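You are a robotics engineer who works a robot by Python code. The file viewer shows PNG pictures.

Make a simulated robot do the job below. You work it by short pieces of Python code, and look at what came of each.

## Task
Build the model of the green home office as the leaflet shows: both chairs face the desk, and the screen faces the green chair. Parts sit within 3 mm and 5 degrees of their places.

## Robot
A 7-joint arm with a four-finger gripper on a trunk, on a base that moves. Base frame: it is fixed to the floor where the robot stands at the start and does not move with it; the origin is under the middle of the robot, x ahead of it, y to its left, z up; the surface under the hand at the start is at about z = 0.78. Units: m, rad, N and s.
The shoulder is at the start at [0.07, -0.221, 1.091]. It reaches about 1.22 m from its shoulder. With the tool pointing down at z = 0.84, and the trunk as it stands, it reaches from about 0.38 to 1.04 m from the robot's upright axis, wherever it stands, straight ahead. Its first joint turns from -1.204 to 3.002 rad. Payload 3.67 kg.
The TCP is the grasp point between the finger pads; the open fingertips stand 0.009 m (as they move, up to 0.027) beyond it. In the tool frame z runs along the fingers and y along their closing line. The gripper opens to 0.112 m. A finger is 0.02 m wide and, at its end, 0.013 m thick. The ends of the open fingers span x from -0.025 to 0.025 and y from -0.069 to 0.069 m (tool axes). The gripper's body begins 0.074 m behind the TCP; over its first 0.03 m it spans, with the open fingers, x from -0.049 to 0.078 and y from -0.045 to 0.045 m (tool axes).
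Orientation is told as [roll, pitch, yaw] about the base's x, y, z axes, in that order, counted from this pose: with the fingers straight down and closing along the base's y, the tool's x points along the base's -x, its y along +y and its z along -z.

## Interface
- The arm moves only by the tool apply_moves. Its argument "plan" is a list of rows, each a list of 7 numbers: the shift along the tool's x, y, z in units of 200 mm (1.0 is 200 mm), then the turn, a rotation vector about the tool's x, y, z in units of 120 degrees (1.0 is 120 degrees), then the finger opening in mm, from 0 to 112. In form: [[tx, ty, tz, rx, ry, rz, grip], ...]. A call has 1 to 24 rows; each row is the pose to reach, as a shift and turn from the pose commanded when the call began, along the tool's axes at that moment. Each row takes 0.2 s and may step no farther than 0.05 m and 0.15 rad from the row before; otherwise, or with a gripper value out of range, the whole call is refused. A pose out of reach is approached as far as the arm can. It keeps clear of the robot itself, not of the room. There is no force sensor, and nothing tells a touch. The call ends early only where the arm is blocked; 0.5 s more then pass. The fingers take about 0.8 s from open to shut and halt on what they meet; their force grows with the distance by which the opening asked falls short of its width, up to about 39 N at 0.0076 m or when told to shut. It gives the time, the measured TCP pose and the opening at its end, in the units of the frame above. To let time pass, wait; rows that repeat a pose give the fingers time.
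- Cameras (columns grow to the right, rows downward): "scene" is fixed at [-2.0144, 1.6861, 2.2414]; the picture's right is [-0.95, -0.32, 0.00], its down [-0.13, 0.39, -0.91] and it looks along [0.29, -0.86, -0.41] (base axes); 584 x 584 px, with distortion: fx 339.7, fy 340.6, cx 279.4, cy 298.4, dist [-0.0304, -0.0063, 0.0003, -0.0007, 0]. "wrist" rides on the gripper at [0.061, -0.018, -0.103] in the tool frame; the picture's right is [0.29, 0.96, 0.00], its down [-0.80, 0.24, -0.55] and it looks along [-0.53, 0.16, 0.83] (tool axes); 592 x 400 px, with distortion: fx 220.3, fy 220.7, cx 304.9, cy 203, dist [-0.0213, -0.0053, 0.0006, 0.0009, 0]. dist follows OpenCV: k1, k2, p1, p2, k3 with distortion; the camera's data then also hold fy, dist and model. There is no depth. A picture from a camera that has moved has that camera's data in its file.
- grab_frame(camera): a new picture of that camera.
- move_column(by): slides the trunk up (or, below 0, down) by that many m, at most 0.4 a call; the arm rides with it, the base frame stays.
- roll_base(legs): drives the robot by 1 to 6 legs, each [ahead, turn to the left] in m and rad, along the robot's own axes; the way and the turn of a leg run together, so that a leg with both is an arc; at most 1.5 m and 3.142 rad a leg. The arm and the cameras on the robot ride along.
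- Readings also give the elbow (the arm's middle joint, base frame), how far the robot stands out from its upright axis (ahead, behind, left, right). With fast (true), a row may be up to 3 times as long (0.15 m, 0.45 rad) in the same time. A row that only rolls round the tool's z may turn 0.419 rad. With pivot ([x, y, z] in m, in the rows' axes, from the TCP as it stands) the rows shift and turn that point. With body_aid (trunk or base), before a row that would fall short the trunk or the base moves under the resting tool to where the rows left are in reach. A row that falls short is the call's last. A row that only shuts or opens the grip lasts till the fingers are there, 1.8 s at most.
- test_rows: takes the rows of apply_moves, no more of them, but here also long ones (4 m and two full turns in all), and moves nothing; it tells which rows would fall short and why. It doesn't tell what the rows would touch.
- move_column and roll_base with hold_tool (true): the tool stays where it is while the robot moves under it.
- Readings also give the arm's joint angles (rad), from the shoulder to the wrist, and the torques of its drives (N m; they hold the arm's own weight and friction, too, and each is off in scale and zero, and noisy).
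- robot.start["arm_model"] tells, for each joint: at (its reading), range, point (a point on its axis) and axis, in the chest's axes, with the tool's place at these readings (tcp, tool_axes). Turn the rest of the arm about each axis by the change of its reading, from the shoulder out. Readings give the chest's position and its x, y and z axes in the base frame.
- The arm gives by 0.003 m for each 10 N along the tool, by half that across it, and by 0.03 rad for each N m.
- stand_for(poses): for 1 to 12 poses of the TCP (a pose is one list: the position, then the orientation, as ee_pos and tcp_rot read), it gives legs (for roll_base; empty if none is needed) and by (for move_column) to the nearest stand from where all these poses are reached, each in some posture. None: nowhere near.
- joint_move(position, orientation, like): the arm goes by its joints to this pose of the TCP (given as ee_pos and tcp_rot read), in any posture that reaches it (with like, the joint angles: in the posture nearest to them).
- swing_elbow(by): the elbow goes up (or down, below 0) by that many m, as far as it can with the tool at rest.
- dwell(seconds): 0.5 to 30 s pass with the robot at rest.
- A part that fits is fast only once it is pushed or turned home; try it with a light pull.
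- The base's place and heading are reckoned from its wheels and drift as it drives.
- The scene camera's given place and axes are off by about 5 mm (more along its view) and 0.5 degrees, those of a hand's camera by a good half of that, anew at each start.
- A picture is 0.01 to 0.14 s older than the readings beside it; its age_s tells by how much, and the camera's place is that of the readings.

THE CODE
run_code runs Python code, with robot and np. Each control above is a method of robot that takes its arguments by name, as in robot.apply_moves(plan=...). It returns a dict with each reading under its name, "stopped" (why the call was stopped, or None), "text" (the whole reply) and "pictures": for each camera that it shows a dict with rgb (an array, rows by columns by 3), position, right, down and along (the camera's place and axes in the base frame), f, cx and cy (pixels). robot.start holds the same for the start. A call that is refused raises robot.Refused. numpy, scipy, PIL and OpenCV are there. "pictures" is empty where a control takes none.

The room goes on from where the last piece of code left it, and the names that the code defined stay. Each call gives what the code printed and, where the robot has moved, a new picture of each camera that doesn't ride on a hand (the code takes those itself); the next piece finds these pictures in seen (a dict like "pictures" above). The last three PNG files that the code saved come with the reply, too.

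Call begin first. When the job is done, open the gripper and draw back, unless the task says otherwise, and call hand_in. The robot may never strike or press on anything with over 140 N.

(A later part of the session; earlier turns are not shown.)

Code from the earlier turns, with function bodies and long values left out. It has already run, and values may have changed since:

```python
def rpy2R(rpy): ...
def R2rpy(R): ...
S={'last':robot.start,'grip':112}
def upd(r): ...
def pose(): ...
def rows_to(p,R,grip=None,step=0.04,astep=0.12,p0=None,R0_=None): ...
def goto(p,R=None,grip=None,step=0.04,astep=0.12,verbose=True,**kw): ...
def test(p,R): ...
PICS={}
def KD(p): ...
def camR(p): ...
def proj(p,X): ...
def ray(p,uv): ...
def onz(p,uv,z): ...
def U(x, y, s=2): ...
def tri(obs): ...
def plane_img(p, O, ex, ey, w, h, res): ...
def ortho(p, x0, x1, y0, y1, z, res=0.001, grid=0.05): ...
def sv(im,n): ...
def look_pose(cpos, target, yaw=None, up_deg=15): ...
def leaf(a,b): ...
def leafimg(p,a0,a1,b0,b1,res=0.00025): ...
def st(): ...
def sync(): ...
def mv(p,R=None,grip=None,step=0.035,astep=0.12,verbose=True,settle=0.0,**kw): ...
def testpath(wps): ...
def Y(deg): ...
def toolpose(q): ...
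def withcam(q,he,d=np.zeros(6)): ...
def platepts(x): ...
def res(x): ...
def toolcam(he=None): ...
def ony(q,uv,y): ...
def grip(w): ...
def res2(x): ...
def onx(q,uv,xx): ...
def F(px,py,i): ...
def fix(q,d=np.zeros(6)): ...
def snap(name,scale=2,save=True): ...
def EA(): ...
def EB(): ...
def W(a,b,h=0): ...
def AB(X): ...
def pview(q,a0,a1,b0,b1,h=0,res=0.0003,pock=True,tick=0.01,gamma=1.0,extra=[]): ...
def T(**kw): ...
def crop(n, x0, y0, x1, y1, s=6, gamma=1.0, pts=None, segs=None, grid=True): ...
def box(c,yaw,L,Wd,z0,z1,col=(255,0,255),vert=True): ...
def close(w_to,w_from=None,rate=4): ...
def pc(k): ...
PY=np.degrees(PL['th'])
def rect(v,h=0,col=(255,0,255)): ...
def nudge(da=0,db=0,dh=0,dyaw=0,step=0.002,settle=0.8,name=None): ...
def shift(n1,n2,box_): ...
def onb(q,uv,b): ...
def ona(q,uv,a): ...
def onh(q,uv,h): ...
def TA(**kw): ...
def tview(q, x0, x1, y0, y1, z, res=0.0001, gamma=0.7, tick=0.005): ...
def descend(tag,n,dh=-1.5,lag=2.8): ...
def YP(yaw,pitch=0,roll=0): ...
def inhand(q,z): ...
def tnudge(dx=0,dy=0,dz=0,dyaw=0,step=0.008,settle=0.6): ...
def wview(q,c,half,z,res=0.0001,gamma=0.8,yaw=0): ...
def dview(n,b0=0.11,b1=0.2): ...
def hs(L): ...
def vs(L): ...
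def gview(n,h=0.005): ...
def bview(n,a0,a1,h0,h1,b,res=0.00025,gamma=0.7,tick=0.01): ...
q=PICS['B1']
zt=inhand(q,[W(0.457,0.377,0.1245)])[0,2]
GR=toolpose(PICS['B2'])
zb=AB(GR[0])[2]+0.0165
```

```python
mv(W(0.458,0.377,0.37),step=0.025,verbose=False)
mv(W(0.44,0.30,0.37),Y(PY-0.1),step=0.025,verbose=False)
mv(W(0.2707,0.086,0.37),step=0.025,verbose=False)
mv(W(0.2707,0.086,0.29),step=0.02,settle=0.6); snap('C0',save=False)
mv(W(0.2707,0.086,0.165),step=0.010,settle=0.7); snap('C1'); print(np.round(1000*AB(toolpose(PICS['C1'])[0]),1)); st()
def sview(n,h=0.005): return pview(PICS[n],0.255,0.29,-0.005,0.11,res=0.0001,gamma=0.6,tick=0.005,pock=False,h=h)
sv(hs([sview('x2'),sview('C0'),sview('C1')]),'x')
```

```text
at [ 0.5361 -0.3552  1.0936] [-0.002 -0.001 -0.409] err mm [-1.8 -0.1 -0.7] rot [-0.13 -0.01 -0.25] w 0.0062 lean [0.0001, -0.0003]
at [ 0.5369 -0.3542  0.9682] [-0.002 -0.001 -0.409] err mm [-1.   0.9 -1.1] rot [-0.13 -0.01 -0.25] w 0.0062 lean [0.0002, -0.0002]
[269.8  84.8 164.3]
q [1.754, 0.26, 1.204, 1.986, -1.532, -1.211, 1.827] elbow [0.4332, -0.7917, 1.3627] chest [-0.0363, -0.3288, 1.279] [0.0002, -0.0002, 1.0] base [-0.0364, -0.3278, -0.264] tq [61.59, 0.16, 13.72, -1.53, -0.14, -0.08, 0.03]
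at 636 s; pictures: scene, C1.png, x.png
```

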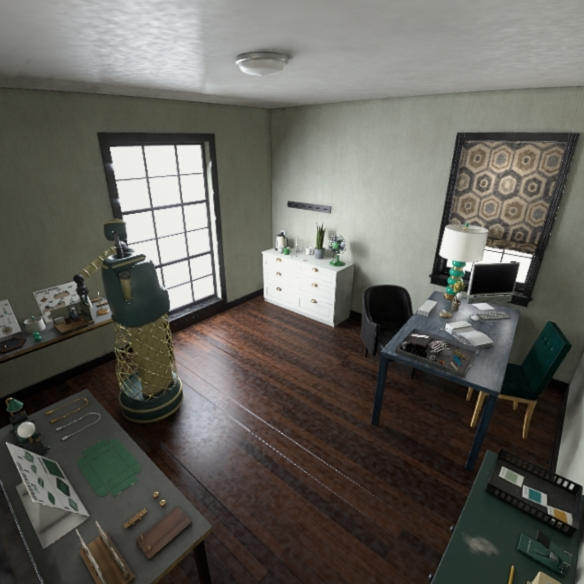

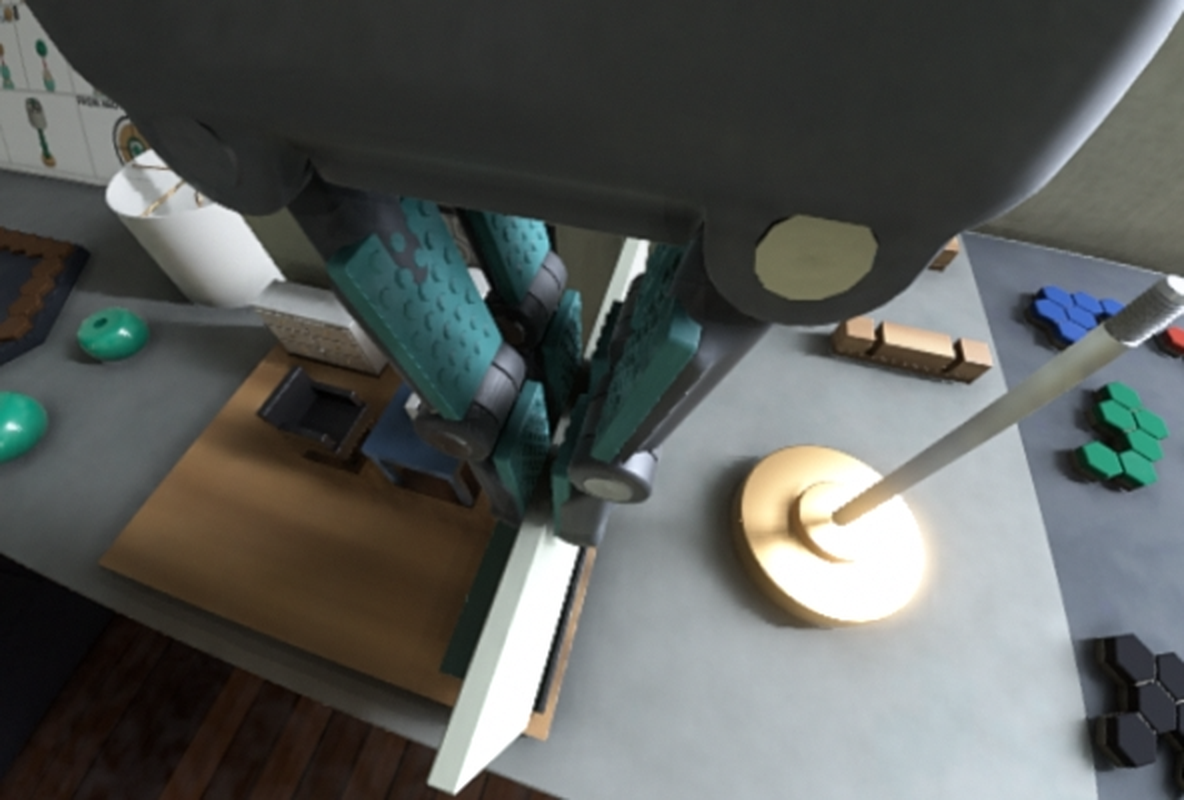

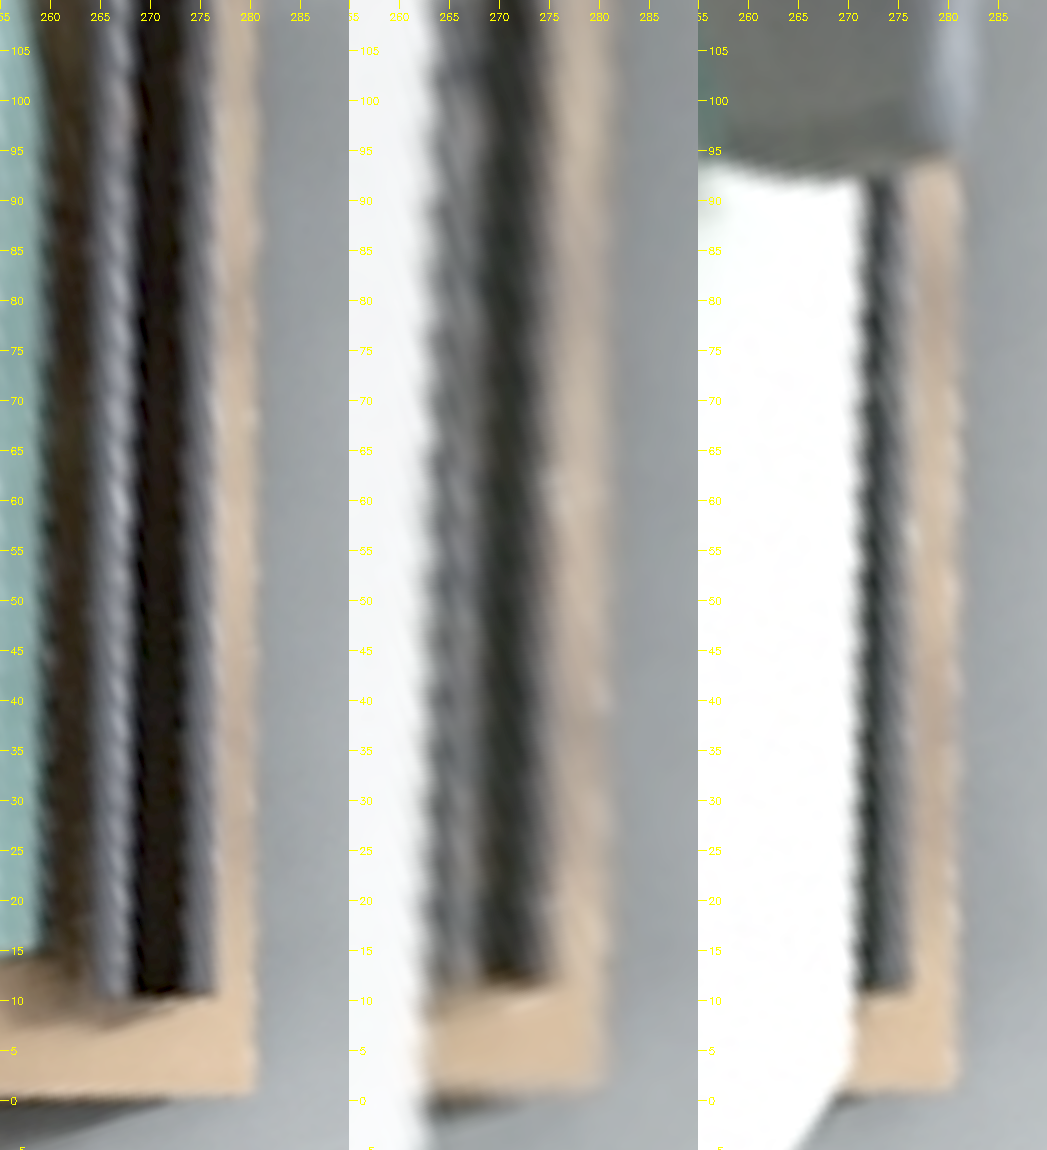

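```python
nudge(0.3,5.3,-10,dyaw=0.4,step=0.003,name='C2')
sv(hs([sview('x2'),sview('C1'),sview('C2')]),'x')
```

```text
cmd [271.   91.3 155. ] meas [271.   90.6 154.8] rot [-0.07  0.15 -0.07] w 0.0062 tq [61.5, 0.51, 13.84, -1.09, -0.07, -0.1, -0.03]
at 638 s; pictures: scene, x.png
```

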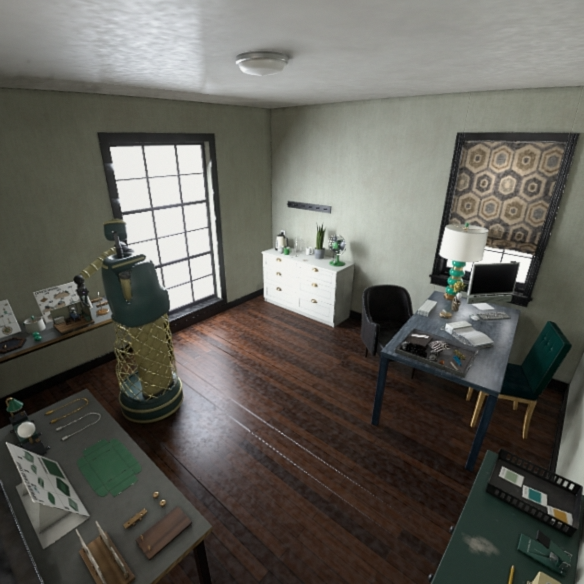

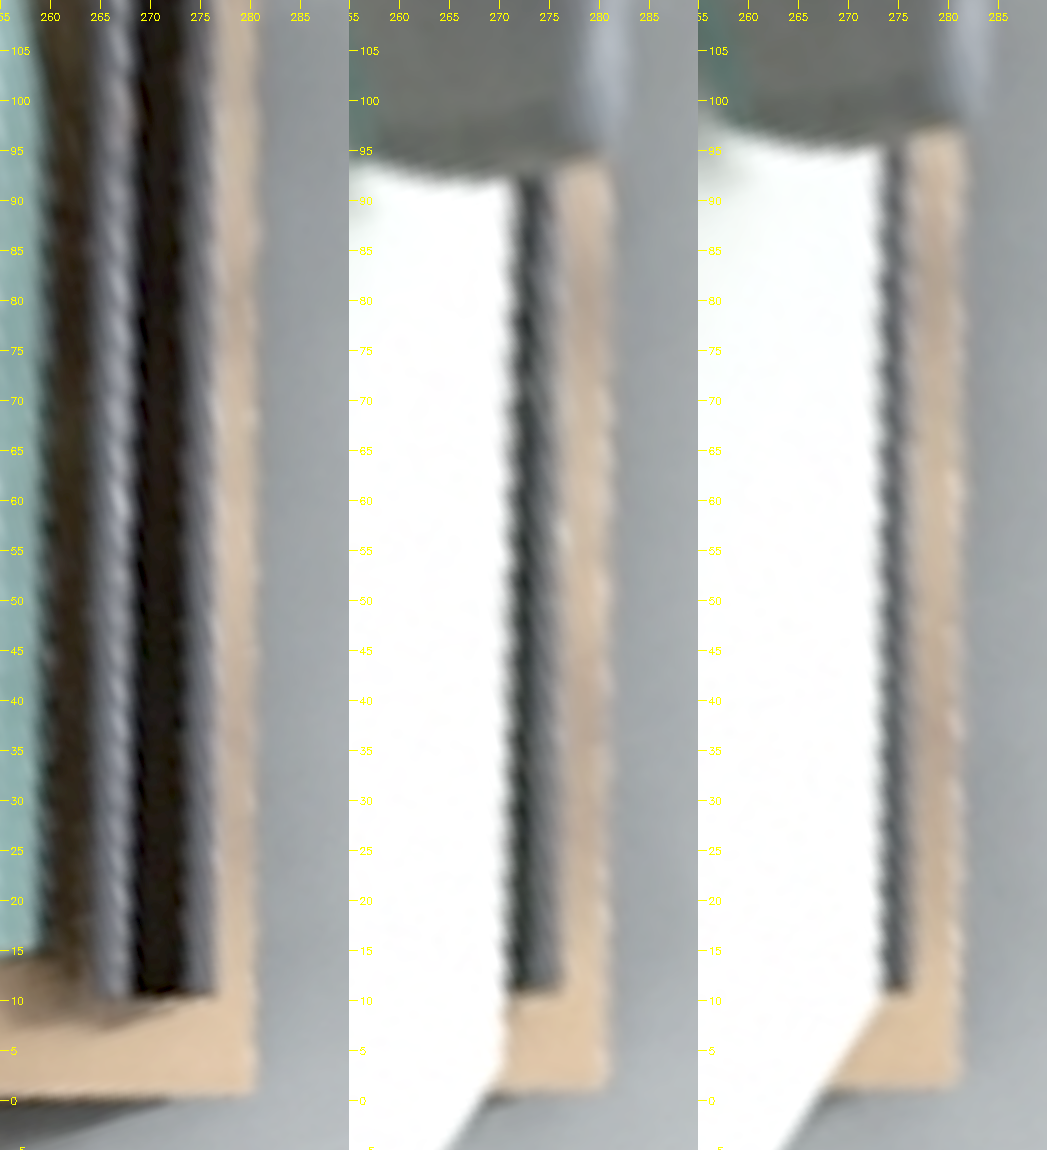

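```python
nudge(-0.2,0.4,0)
n=descend('C3',16,dh=-1.6,lag=2.5)
sv(hs([sview('C2'),sview(n)]),'x')
```

```text
cmd [270.8  91.7 155. ] meas [270.   90.9 154.6] rot [-0.09  0.23 -0.08] w 0.0062 tq [61.05, 0.55, 13.92, -0.84, -0.07, -0.03, 0.01]
cmd [270.8  91.7 153.4] meas [270.2  90.8 153.9] rot [-0.05  0.1  -0.11] w 0.0062 tq [58.97, 0.41, 12.71, -0.71, 0.02, -0.01, 0.04]
cmd [270.8  91.7 151.8] meas [270.3  90.8 153.9] rot [ 0.02  0.07 -0.11] w 0.0062 tq [57.29, 0.34, 11.7, -1.01, -0.11, -0.08, 0.02]
cmd [270.8  91.7 150.2] meas [270.3  90.8 153.9] rot [ 0.02  0.07 -0.11] w 0.0062 tq [55.62, 0.18, 10.88, -1.1, -0.13, 0.01, 0.01]
stall
at 642 s; pictures: scene, x.png
```

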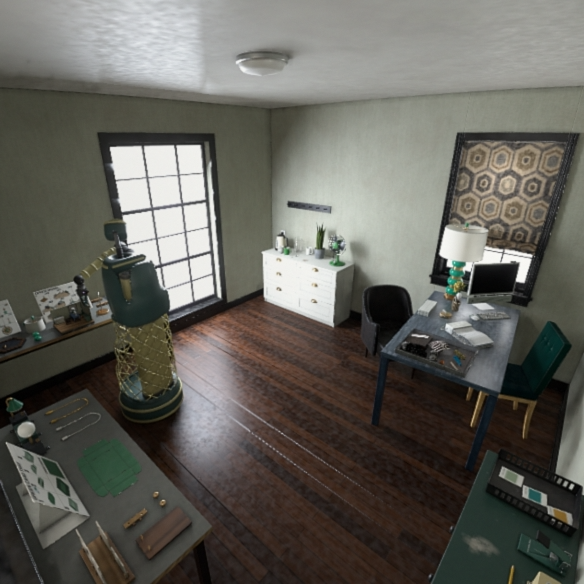

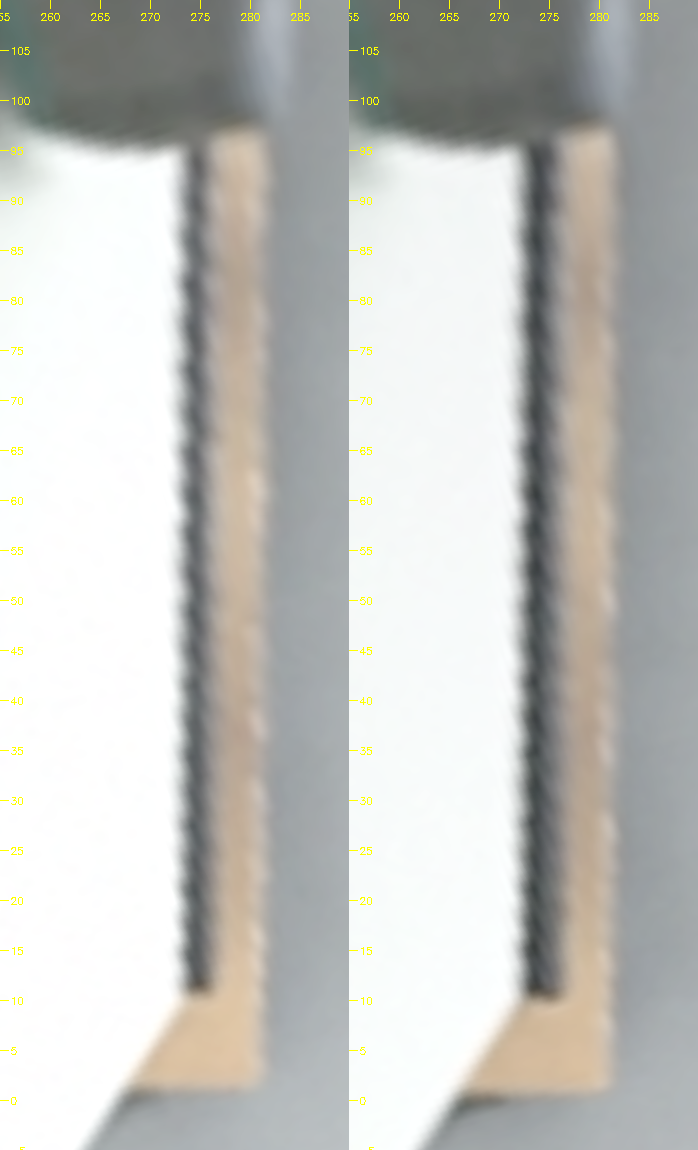

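```python
nudge(0,0,6)
nudge(0.9,0,0,name='C4'); nudge(0,0,-1.2,name='C5')
sv(hs([sview('C32'),sview('C4'),sview('C5')]),'x')
```

```text
cmd [270.8  91.7 156.2] meas [269.8  91.  156.8] rot [-0.09  0.23 -0.08] w 0.0062 tq [60.88, 0.54, 13.69, -1.06, -0.09, -0.09, 0.03]
cmd [271.7  91.7 156.2] meas [271.6  91.  156.7] rot [-0.03  0.17 -0.08] w 0.0062 tq [61.08, 0.88, 13.58, -1.27, -0.07, -0.14, 0.0]
cmd [271.7  91.7 155. ] meas [271.2  91.3 154.9] rot [-0.06  0.17 -0.11] w 0.0062 tq [61.3, 0.56, 13.57, -1.06, -0.13, 0.0, 0.01]
at 647 s; pictures: scene, x.png
```

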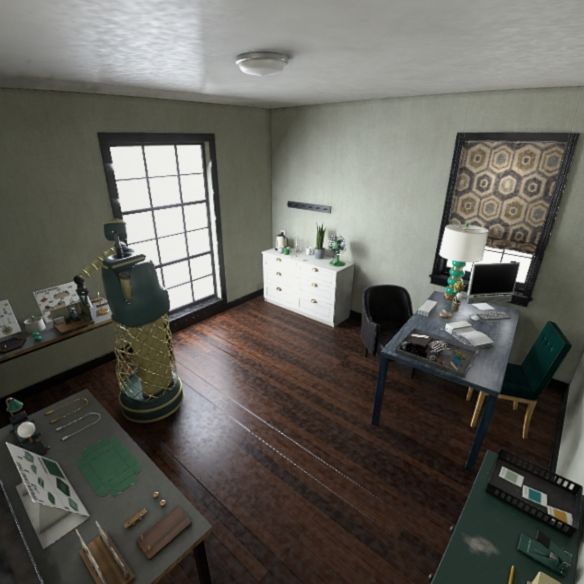

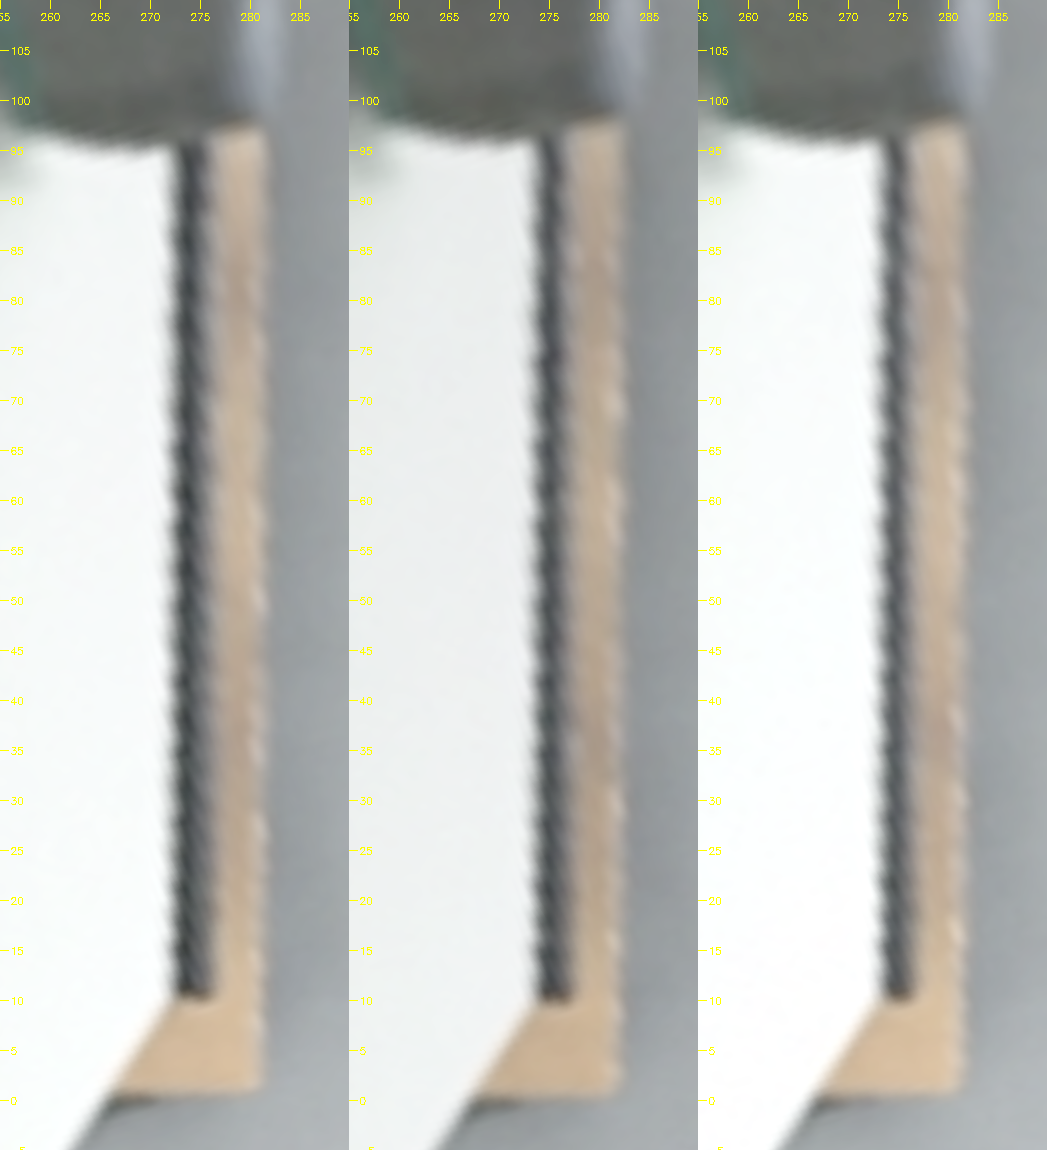

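```python
nudge(0.2,0,0)
n=descend('C6',16,dh=-1.4,lag=2.0)
sv(hs([sview('C5'),sview(n)]),'x')
```

```text
cmd [271.9  91.7 155. ] meas [270.7  91.5 154.9] rot [-0.09  0.23 -0.08] w 0.0062 tq [60.83, 0.55, 13.96, -0.7, -0.12, -0.12, -0.03]
cmd [271.9  91.7 153.6] meas [271.2  89.7 153.7] rot [-0.03  0.16 -0.12] w 0.0062 tq [60.99, 0.63, 13.78, -0.91, -0.08, -0.06, -0.02]
cmd [271.9  91.7 152.2] meas [271.1  90.3 152.7] rot [-0.03  0.15 -0.09] w 0.0062 tq [61.02, 0.36, 13.76, -0.71, -0.16, 0.01, -0.08]
cmd [271.9  91.7 150.8] meas [271.   90.8 151.4] rot [-0.07  0.14 -0.09] w 0.0062 tq [60.97, 0.77, 14.16, -0.86, -0.15, -0.03, 0.11]
cmd [271.9  91.7 149.4] meas [272.3  90.7 150. ] rot [-0.09  0.16 -0.15] w 0.0062 tq [61.55, 0.13, 14.19, -0.84, -0.13, -0.05, 0.03]
cmd [271.9  91.7 148. ] meas [272.   91.3 148.6] rot [ 0.03  0.16 -0.1 ] w 0.0062 tq [61.77, 0.38, 13.5, -0.73, -0.04, -0.13, 0.04]
cmd [271.9  91.7 146.6] meas [271.   91.4 146.2] rot [-0.1   0.15 -0.14] w 0.0062 tq [61.14, 1.13, 13.88, -0.77, -0.06, -0.09, -0.01]
cmd [271.9  91.7 145.2] meas [271.5  91.8 146. ] rot [-0.03  0.14 -0.11] w 0.0062 tq [61.49, 0.19, 13.84, -0.66, -0.16, -0.07, 0.06]
cmd [271.9  91.7 143.8] meas [272.6  91.8 143.9] rot [-0.07  0.17 -0.08] w 0.0062 tq [61.33, 0.95, 14.13, -0.73, -0.05, -0.12, 0.06]
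cmd [271.9  91.7 142.4] meas [272.4  90.7 141.4] rot [ 0.06  0.11 -0.17] w 0.0062 tq [61.5, 0.54, 13.82, -0.31, -0.14, -0.16, -0.01]
cmd [271.9  91.7 141. ] meas [271.8  90.6 140. ] rot [-0.02  0.1  -0.1 ] w 0.0062 tq [61.31, 0.47, 13.65, -0.51, -0.21, -0.03, -0.01]
cmd [271.9  91.7 139.6] meas [271.4  91.6 138.6] rot [ 0.03  0.22 -0.17] w 0.0062 tq [61.87, 0.92, 14.31, -1.49, -0.35, -0.04, -0.04]
cmd [271.9  91.7 138.2] meas [270.9  91.7 138. ] rot [-0.16  0.11 -0.23] w 0.0062 tq [61.14, 0.37, 14.01, -0.53, -0.22, 0.17, 0.02]
cmd [271.9  91.7 136.8] meas [271.8  91.7 138. ] rot [-0.    0.05 -0.13] w 0.0062 tq [59.36, 0.89, 12.62, -1.11, -0.22, -0.03, -0.02]
cmd [271.9  91.7 135.4] meas [271.9  91.7 137.9] rot [ 0.01  0.04 -0.13] w 0.0062 tq [57.85, 0.7, 11.82, -0.69, -0.18, -0.09, -0.07]
stall
at 663 s; pictures: scene, x.png
```

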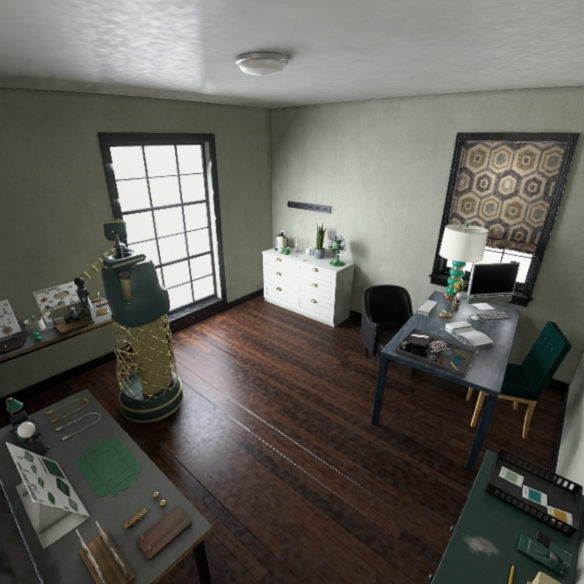

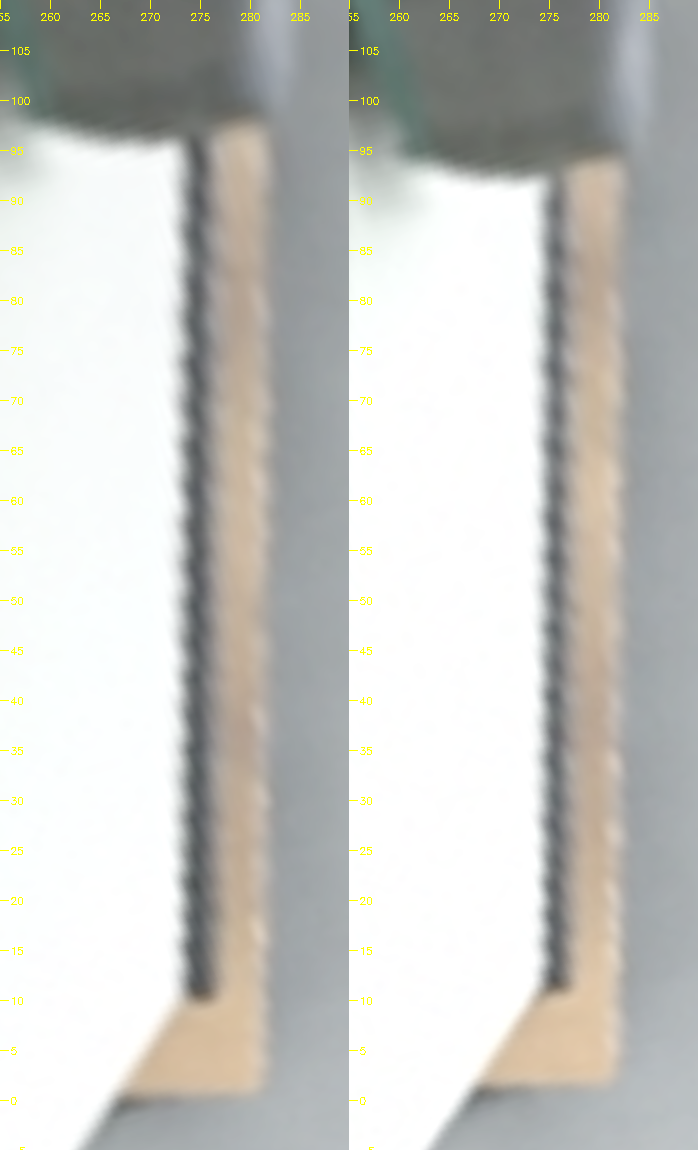

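```python
nudge(0,0,-1.5); nudge(0,0,3.8)
grip(10.5); grip(24)
nudge(0,0,60,step=0.012,settle=0)
mv(W(0.255,0.10,0.215),Y(PY),grip=112,settle=0.7); snap('E0',save=False)
mv(W(0.14,0.17,0.24),Y(PY-10),settle=0.7); snap('E1')
mv(W(0.11,0.10,0.20),YP(PY-50,-20),step=0.025,settle=0.7); snap('E2')
sv(hs([pview(PICS['E0'],0.24,0.30,-0.005,0.235,res=0.00025,gamma=0.9,tick=0.01,pock=False,h=0.133),pview(PICS['E1'],-0.005,0.29,-0.005,0.235,res=0.00025,gamma=0.8,tick=0.01,pock=False,h=0.133)]),'x')
```

```text
cmd [271.9  91.7 133.9] meas [273.   91.4 138.8] rot [-0.11  0.04 -0.25] w 0.0062 tq [54.53, 0.2, 10.44, -1.0, -0.28, 0.08, 0.0]
cmd [271.9  91.7 137.7] meas [273.1  91.4 138.9] rot [-0.08  0.1  -0.08] w 0.0062 tq [60.83, 0.21, 13.44, -0.49, -0.29, -0.06, 0.06]
grip 10.5 -> 0.0111
grip 24 -> 0.0241
cmd [271.9  91.7 197.7] meas [270.8  89.7 198.3] rot [-0.08  0.1  -0.08] w 0.0241 tq [59.5, 0.98, 13.51, -1.63, -0.07, -0.14, -0.06]
at [ 0.556  -0.3467  1.0188] [ 0.     0.003 -0.399] err mm [-1.  -0.5 -0.5] rot [0.07 0.16 0.22] w 0.1115 lean [0.0001, -0.0003]
at [ 0.6667 -0.2679  1.045 ] [-0.003 -0.001 -0.58 ] err mm [ 0.2 -0.1  0.7] rot [-0.18  0.05 -0.15] w 0.1115 lean [0.0003, -0.0002]
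at [ 0.6148 -0.2142  1.0038] [-0.002 -0.35  -1.276] err mm [ 1.  -1.4 -0.5] rot [-0.08  0.09 -0.07] w 0.1115 lean [0.0002, -0.0001]
at 676 s; pictures: scene, E1.png, E2.png, x.png
```

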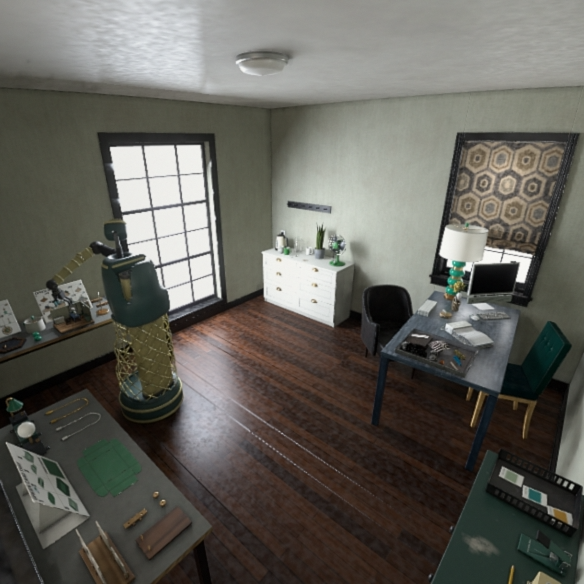

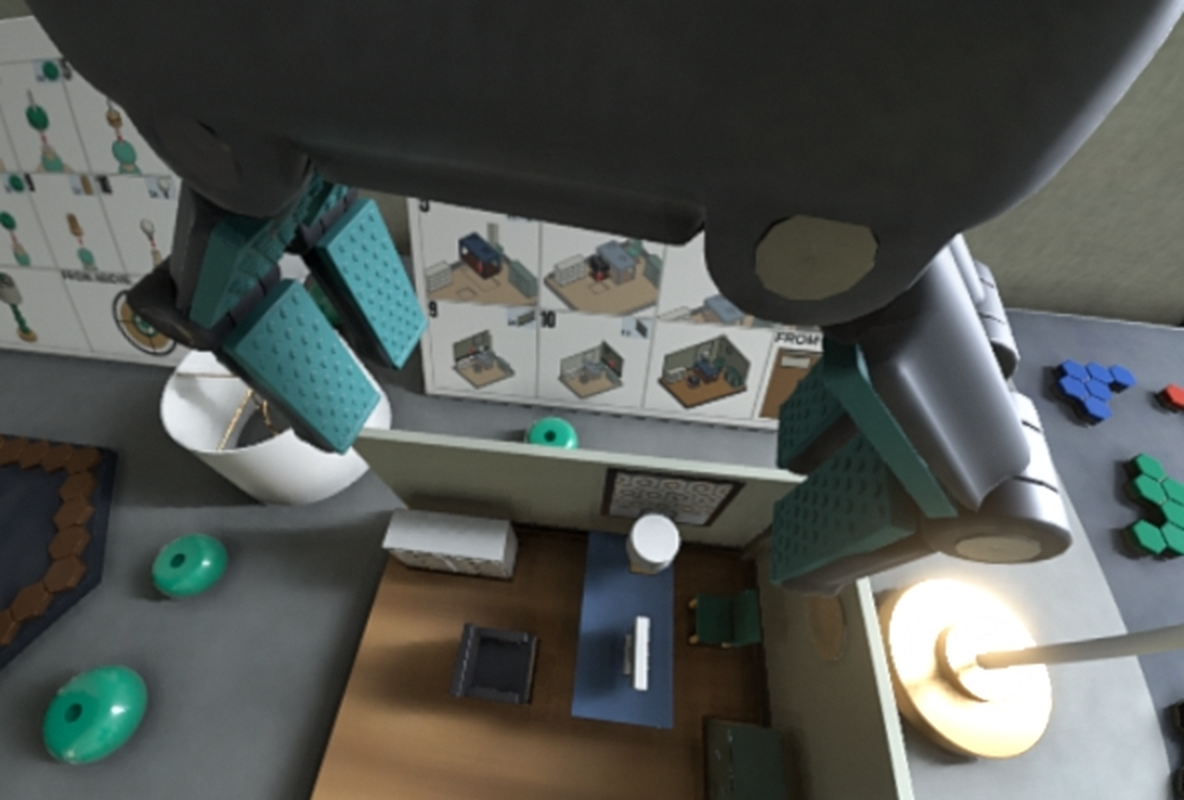

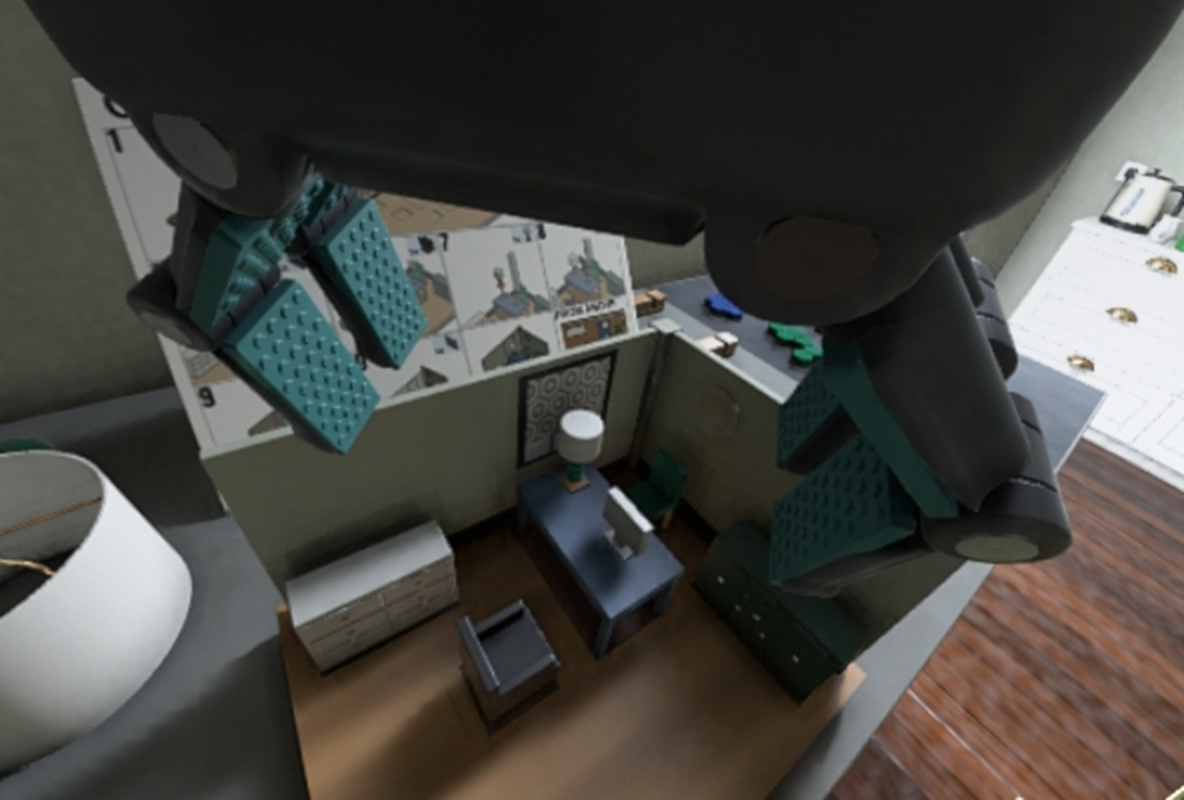

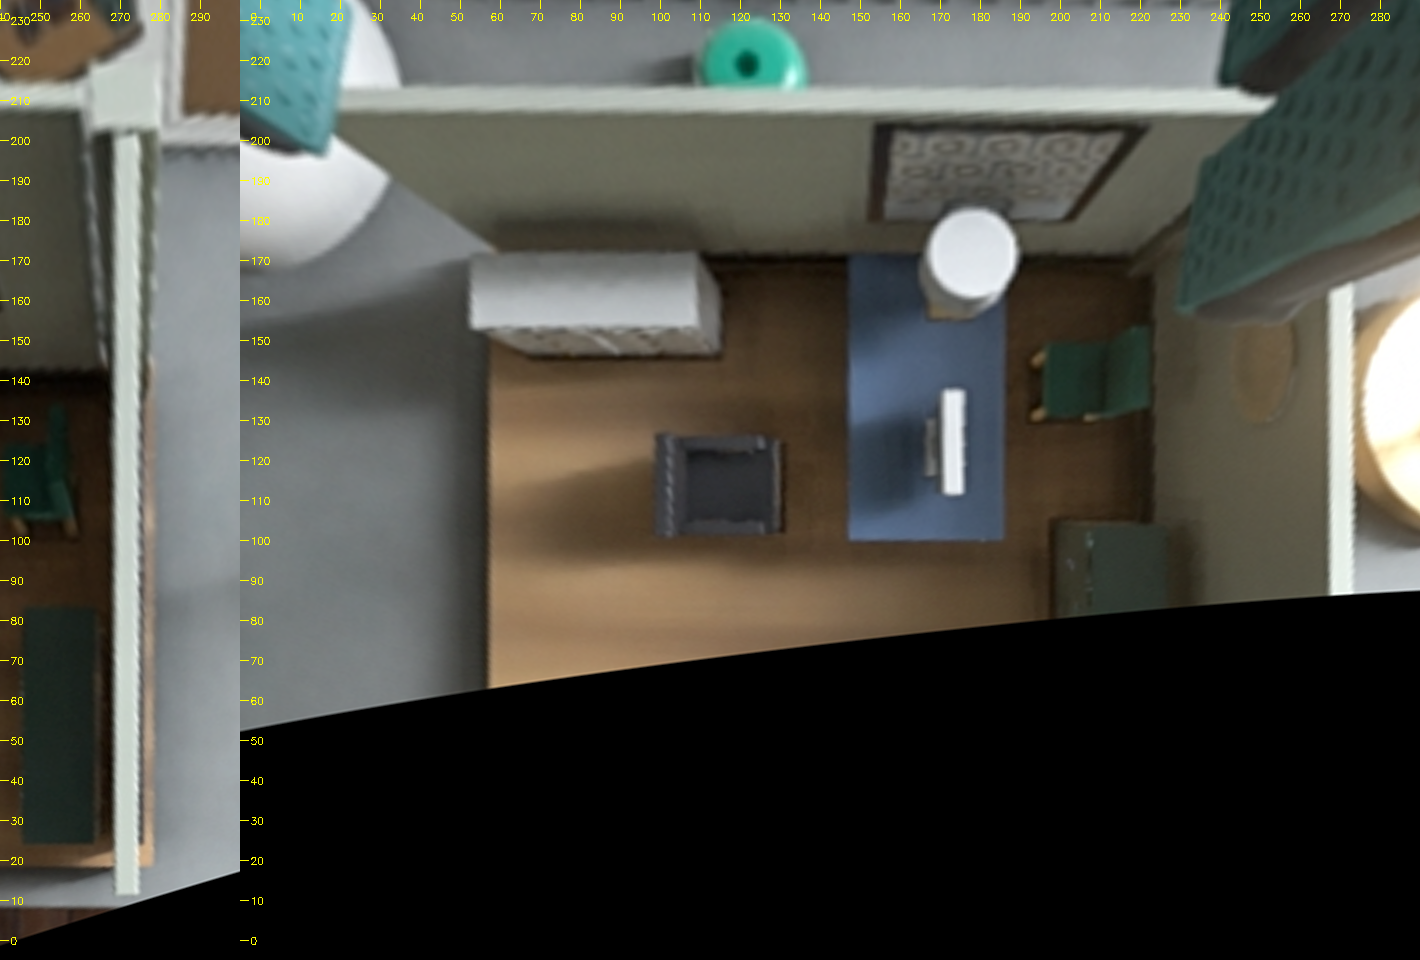

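```python
print('dresser top front L/R (seated: 52-53, on rim: 58-59)')
TA(A0=(119,551),A1=(384,541),g0=(456,343),E2=(297,626)); TA(A0=(292,569),A1=(540,556),g0=(654,371),E2=(453,553))
mv(W(0.12,0.03,0.27),Y(PY-10),verbose=False)
mv([0.42,-0.40,1.15],Y(-35),settle=1.5); snap('F0'); st()
```

```text
dresser top front L/R (seated: 52-53, on rim: 58-59)
[ 17.  171.3  51.6] [ 0.7159 -0.1551  0.8558] [0.3, 0.5, 0.7, 1.3]
[ 94.3 170.1  52.7] [ 0.6844 -0.2258  0.8569] [0.8, 0.7, 0.9, 1.1]
at [ 0.4179 -0.3981  1.1493] [ 0.001 -0.002 -0.611] err mm [-2.1  1.9 -0.7] rot [-0.02 -0.13 -0.01] w 0.1115 lean [0.0001, -0.0003]
q [1.976, 0.447, 1.407, 2.285, -1.283, -1.349, 2.117] elbow [0.3524, -0.8649, 1.4667] chest [-0.0362, -0.3295, 1.2806] [0.0001, -0.0003, 1.0] base [-0.0364, -0.3278, -0.264] tq [51.07, -0.02, 12.14, -4.52, -0.09, -0.01, 0.04]
at 681 s; pictures: scene, F0.png
```

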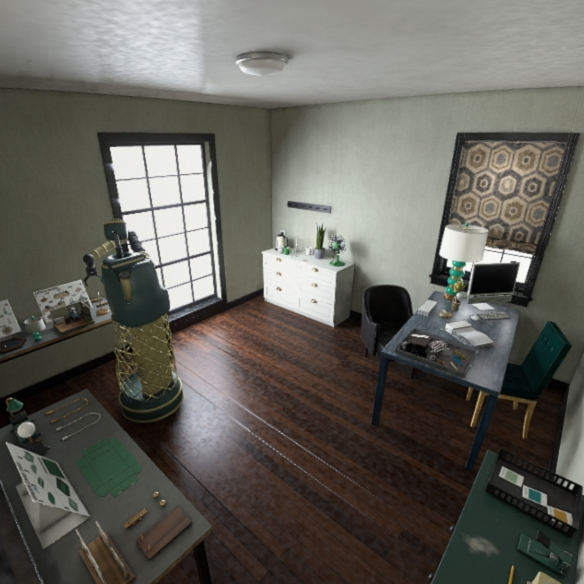

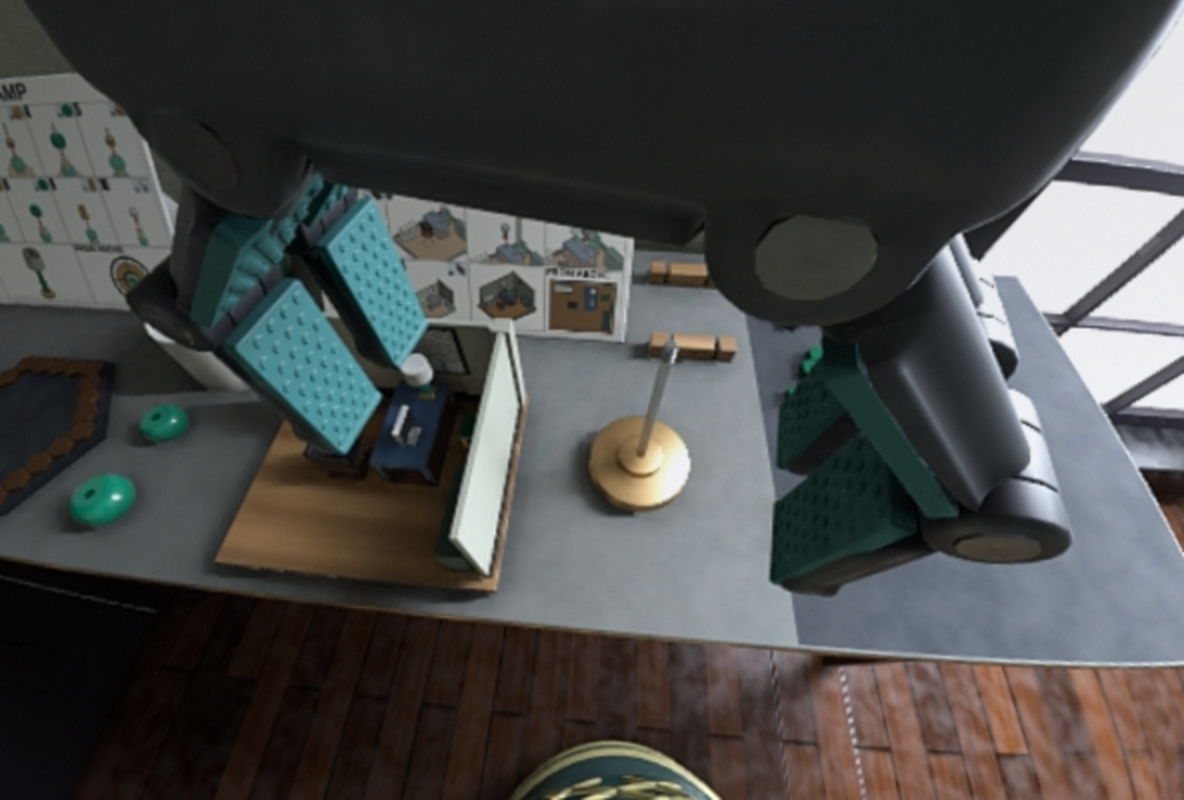

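Request:
hand_in()

```text
Handed in.
```

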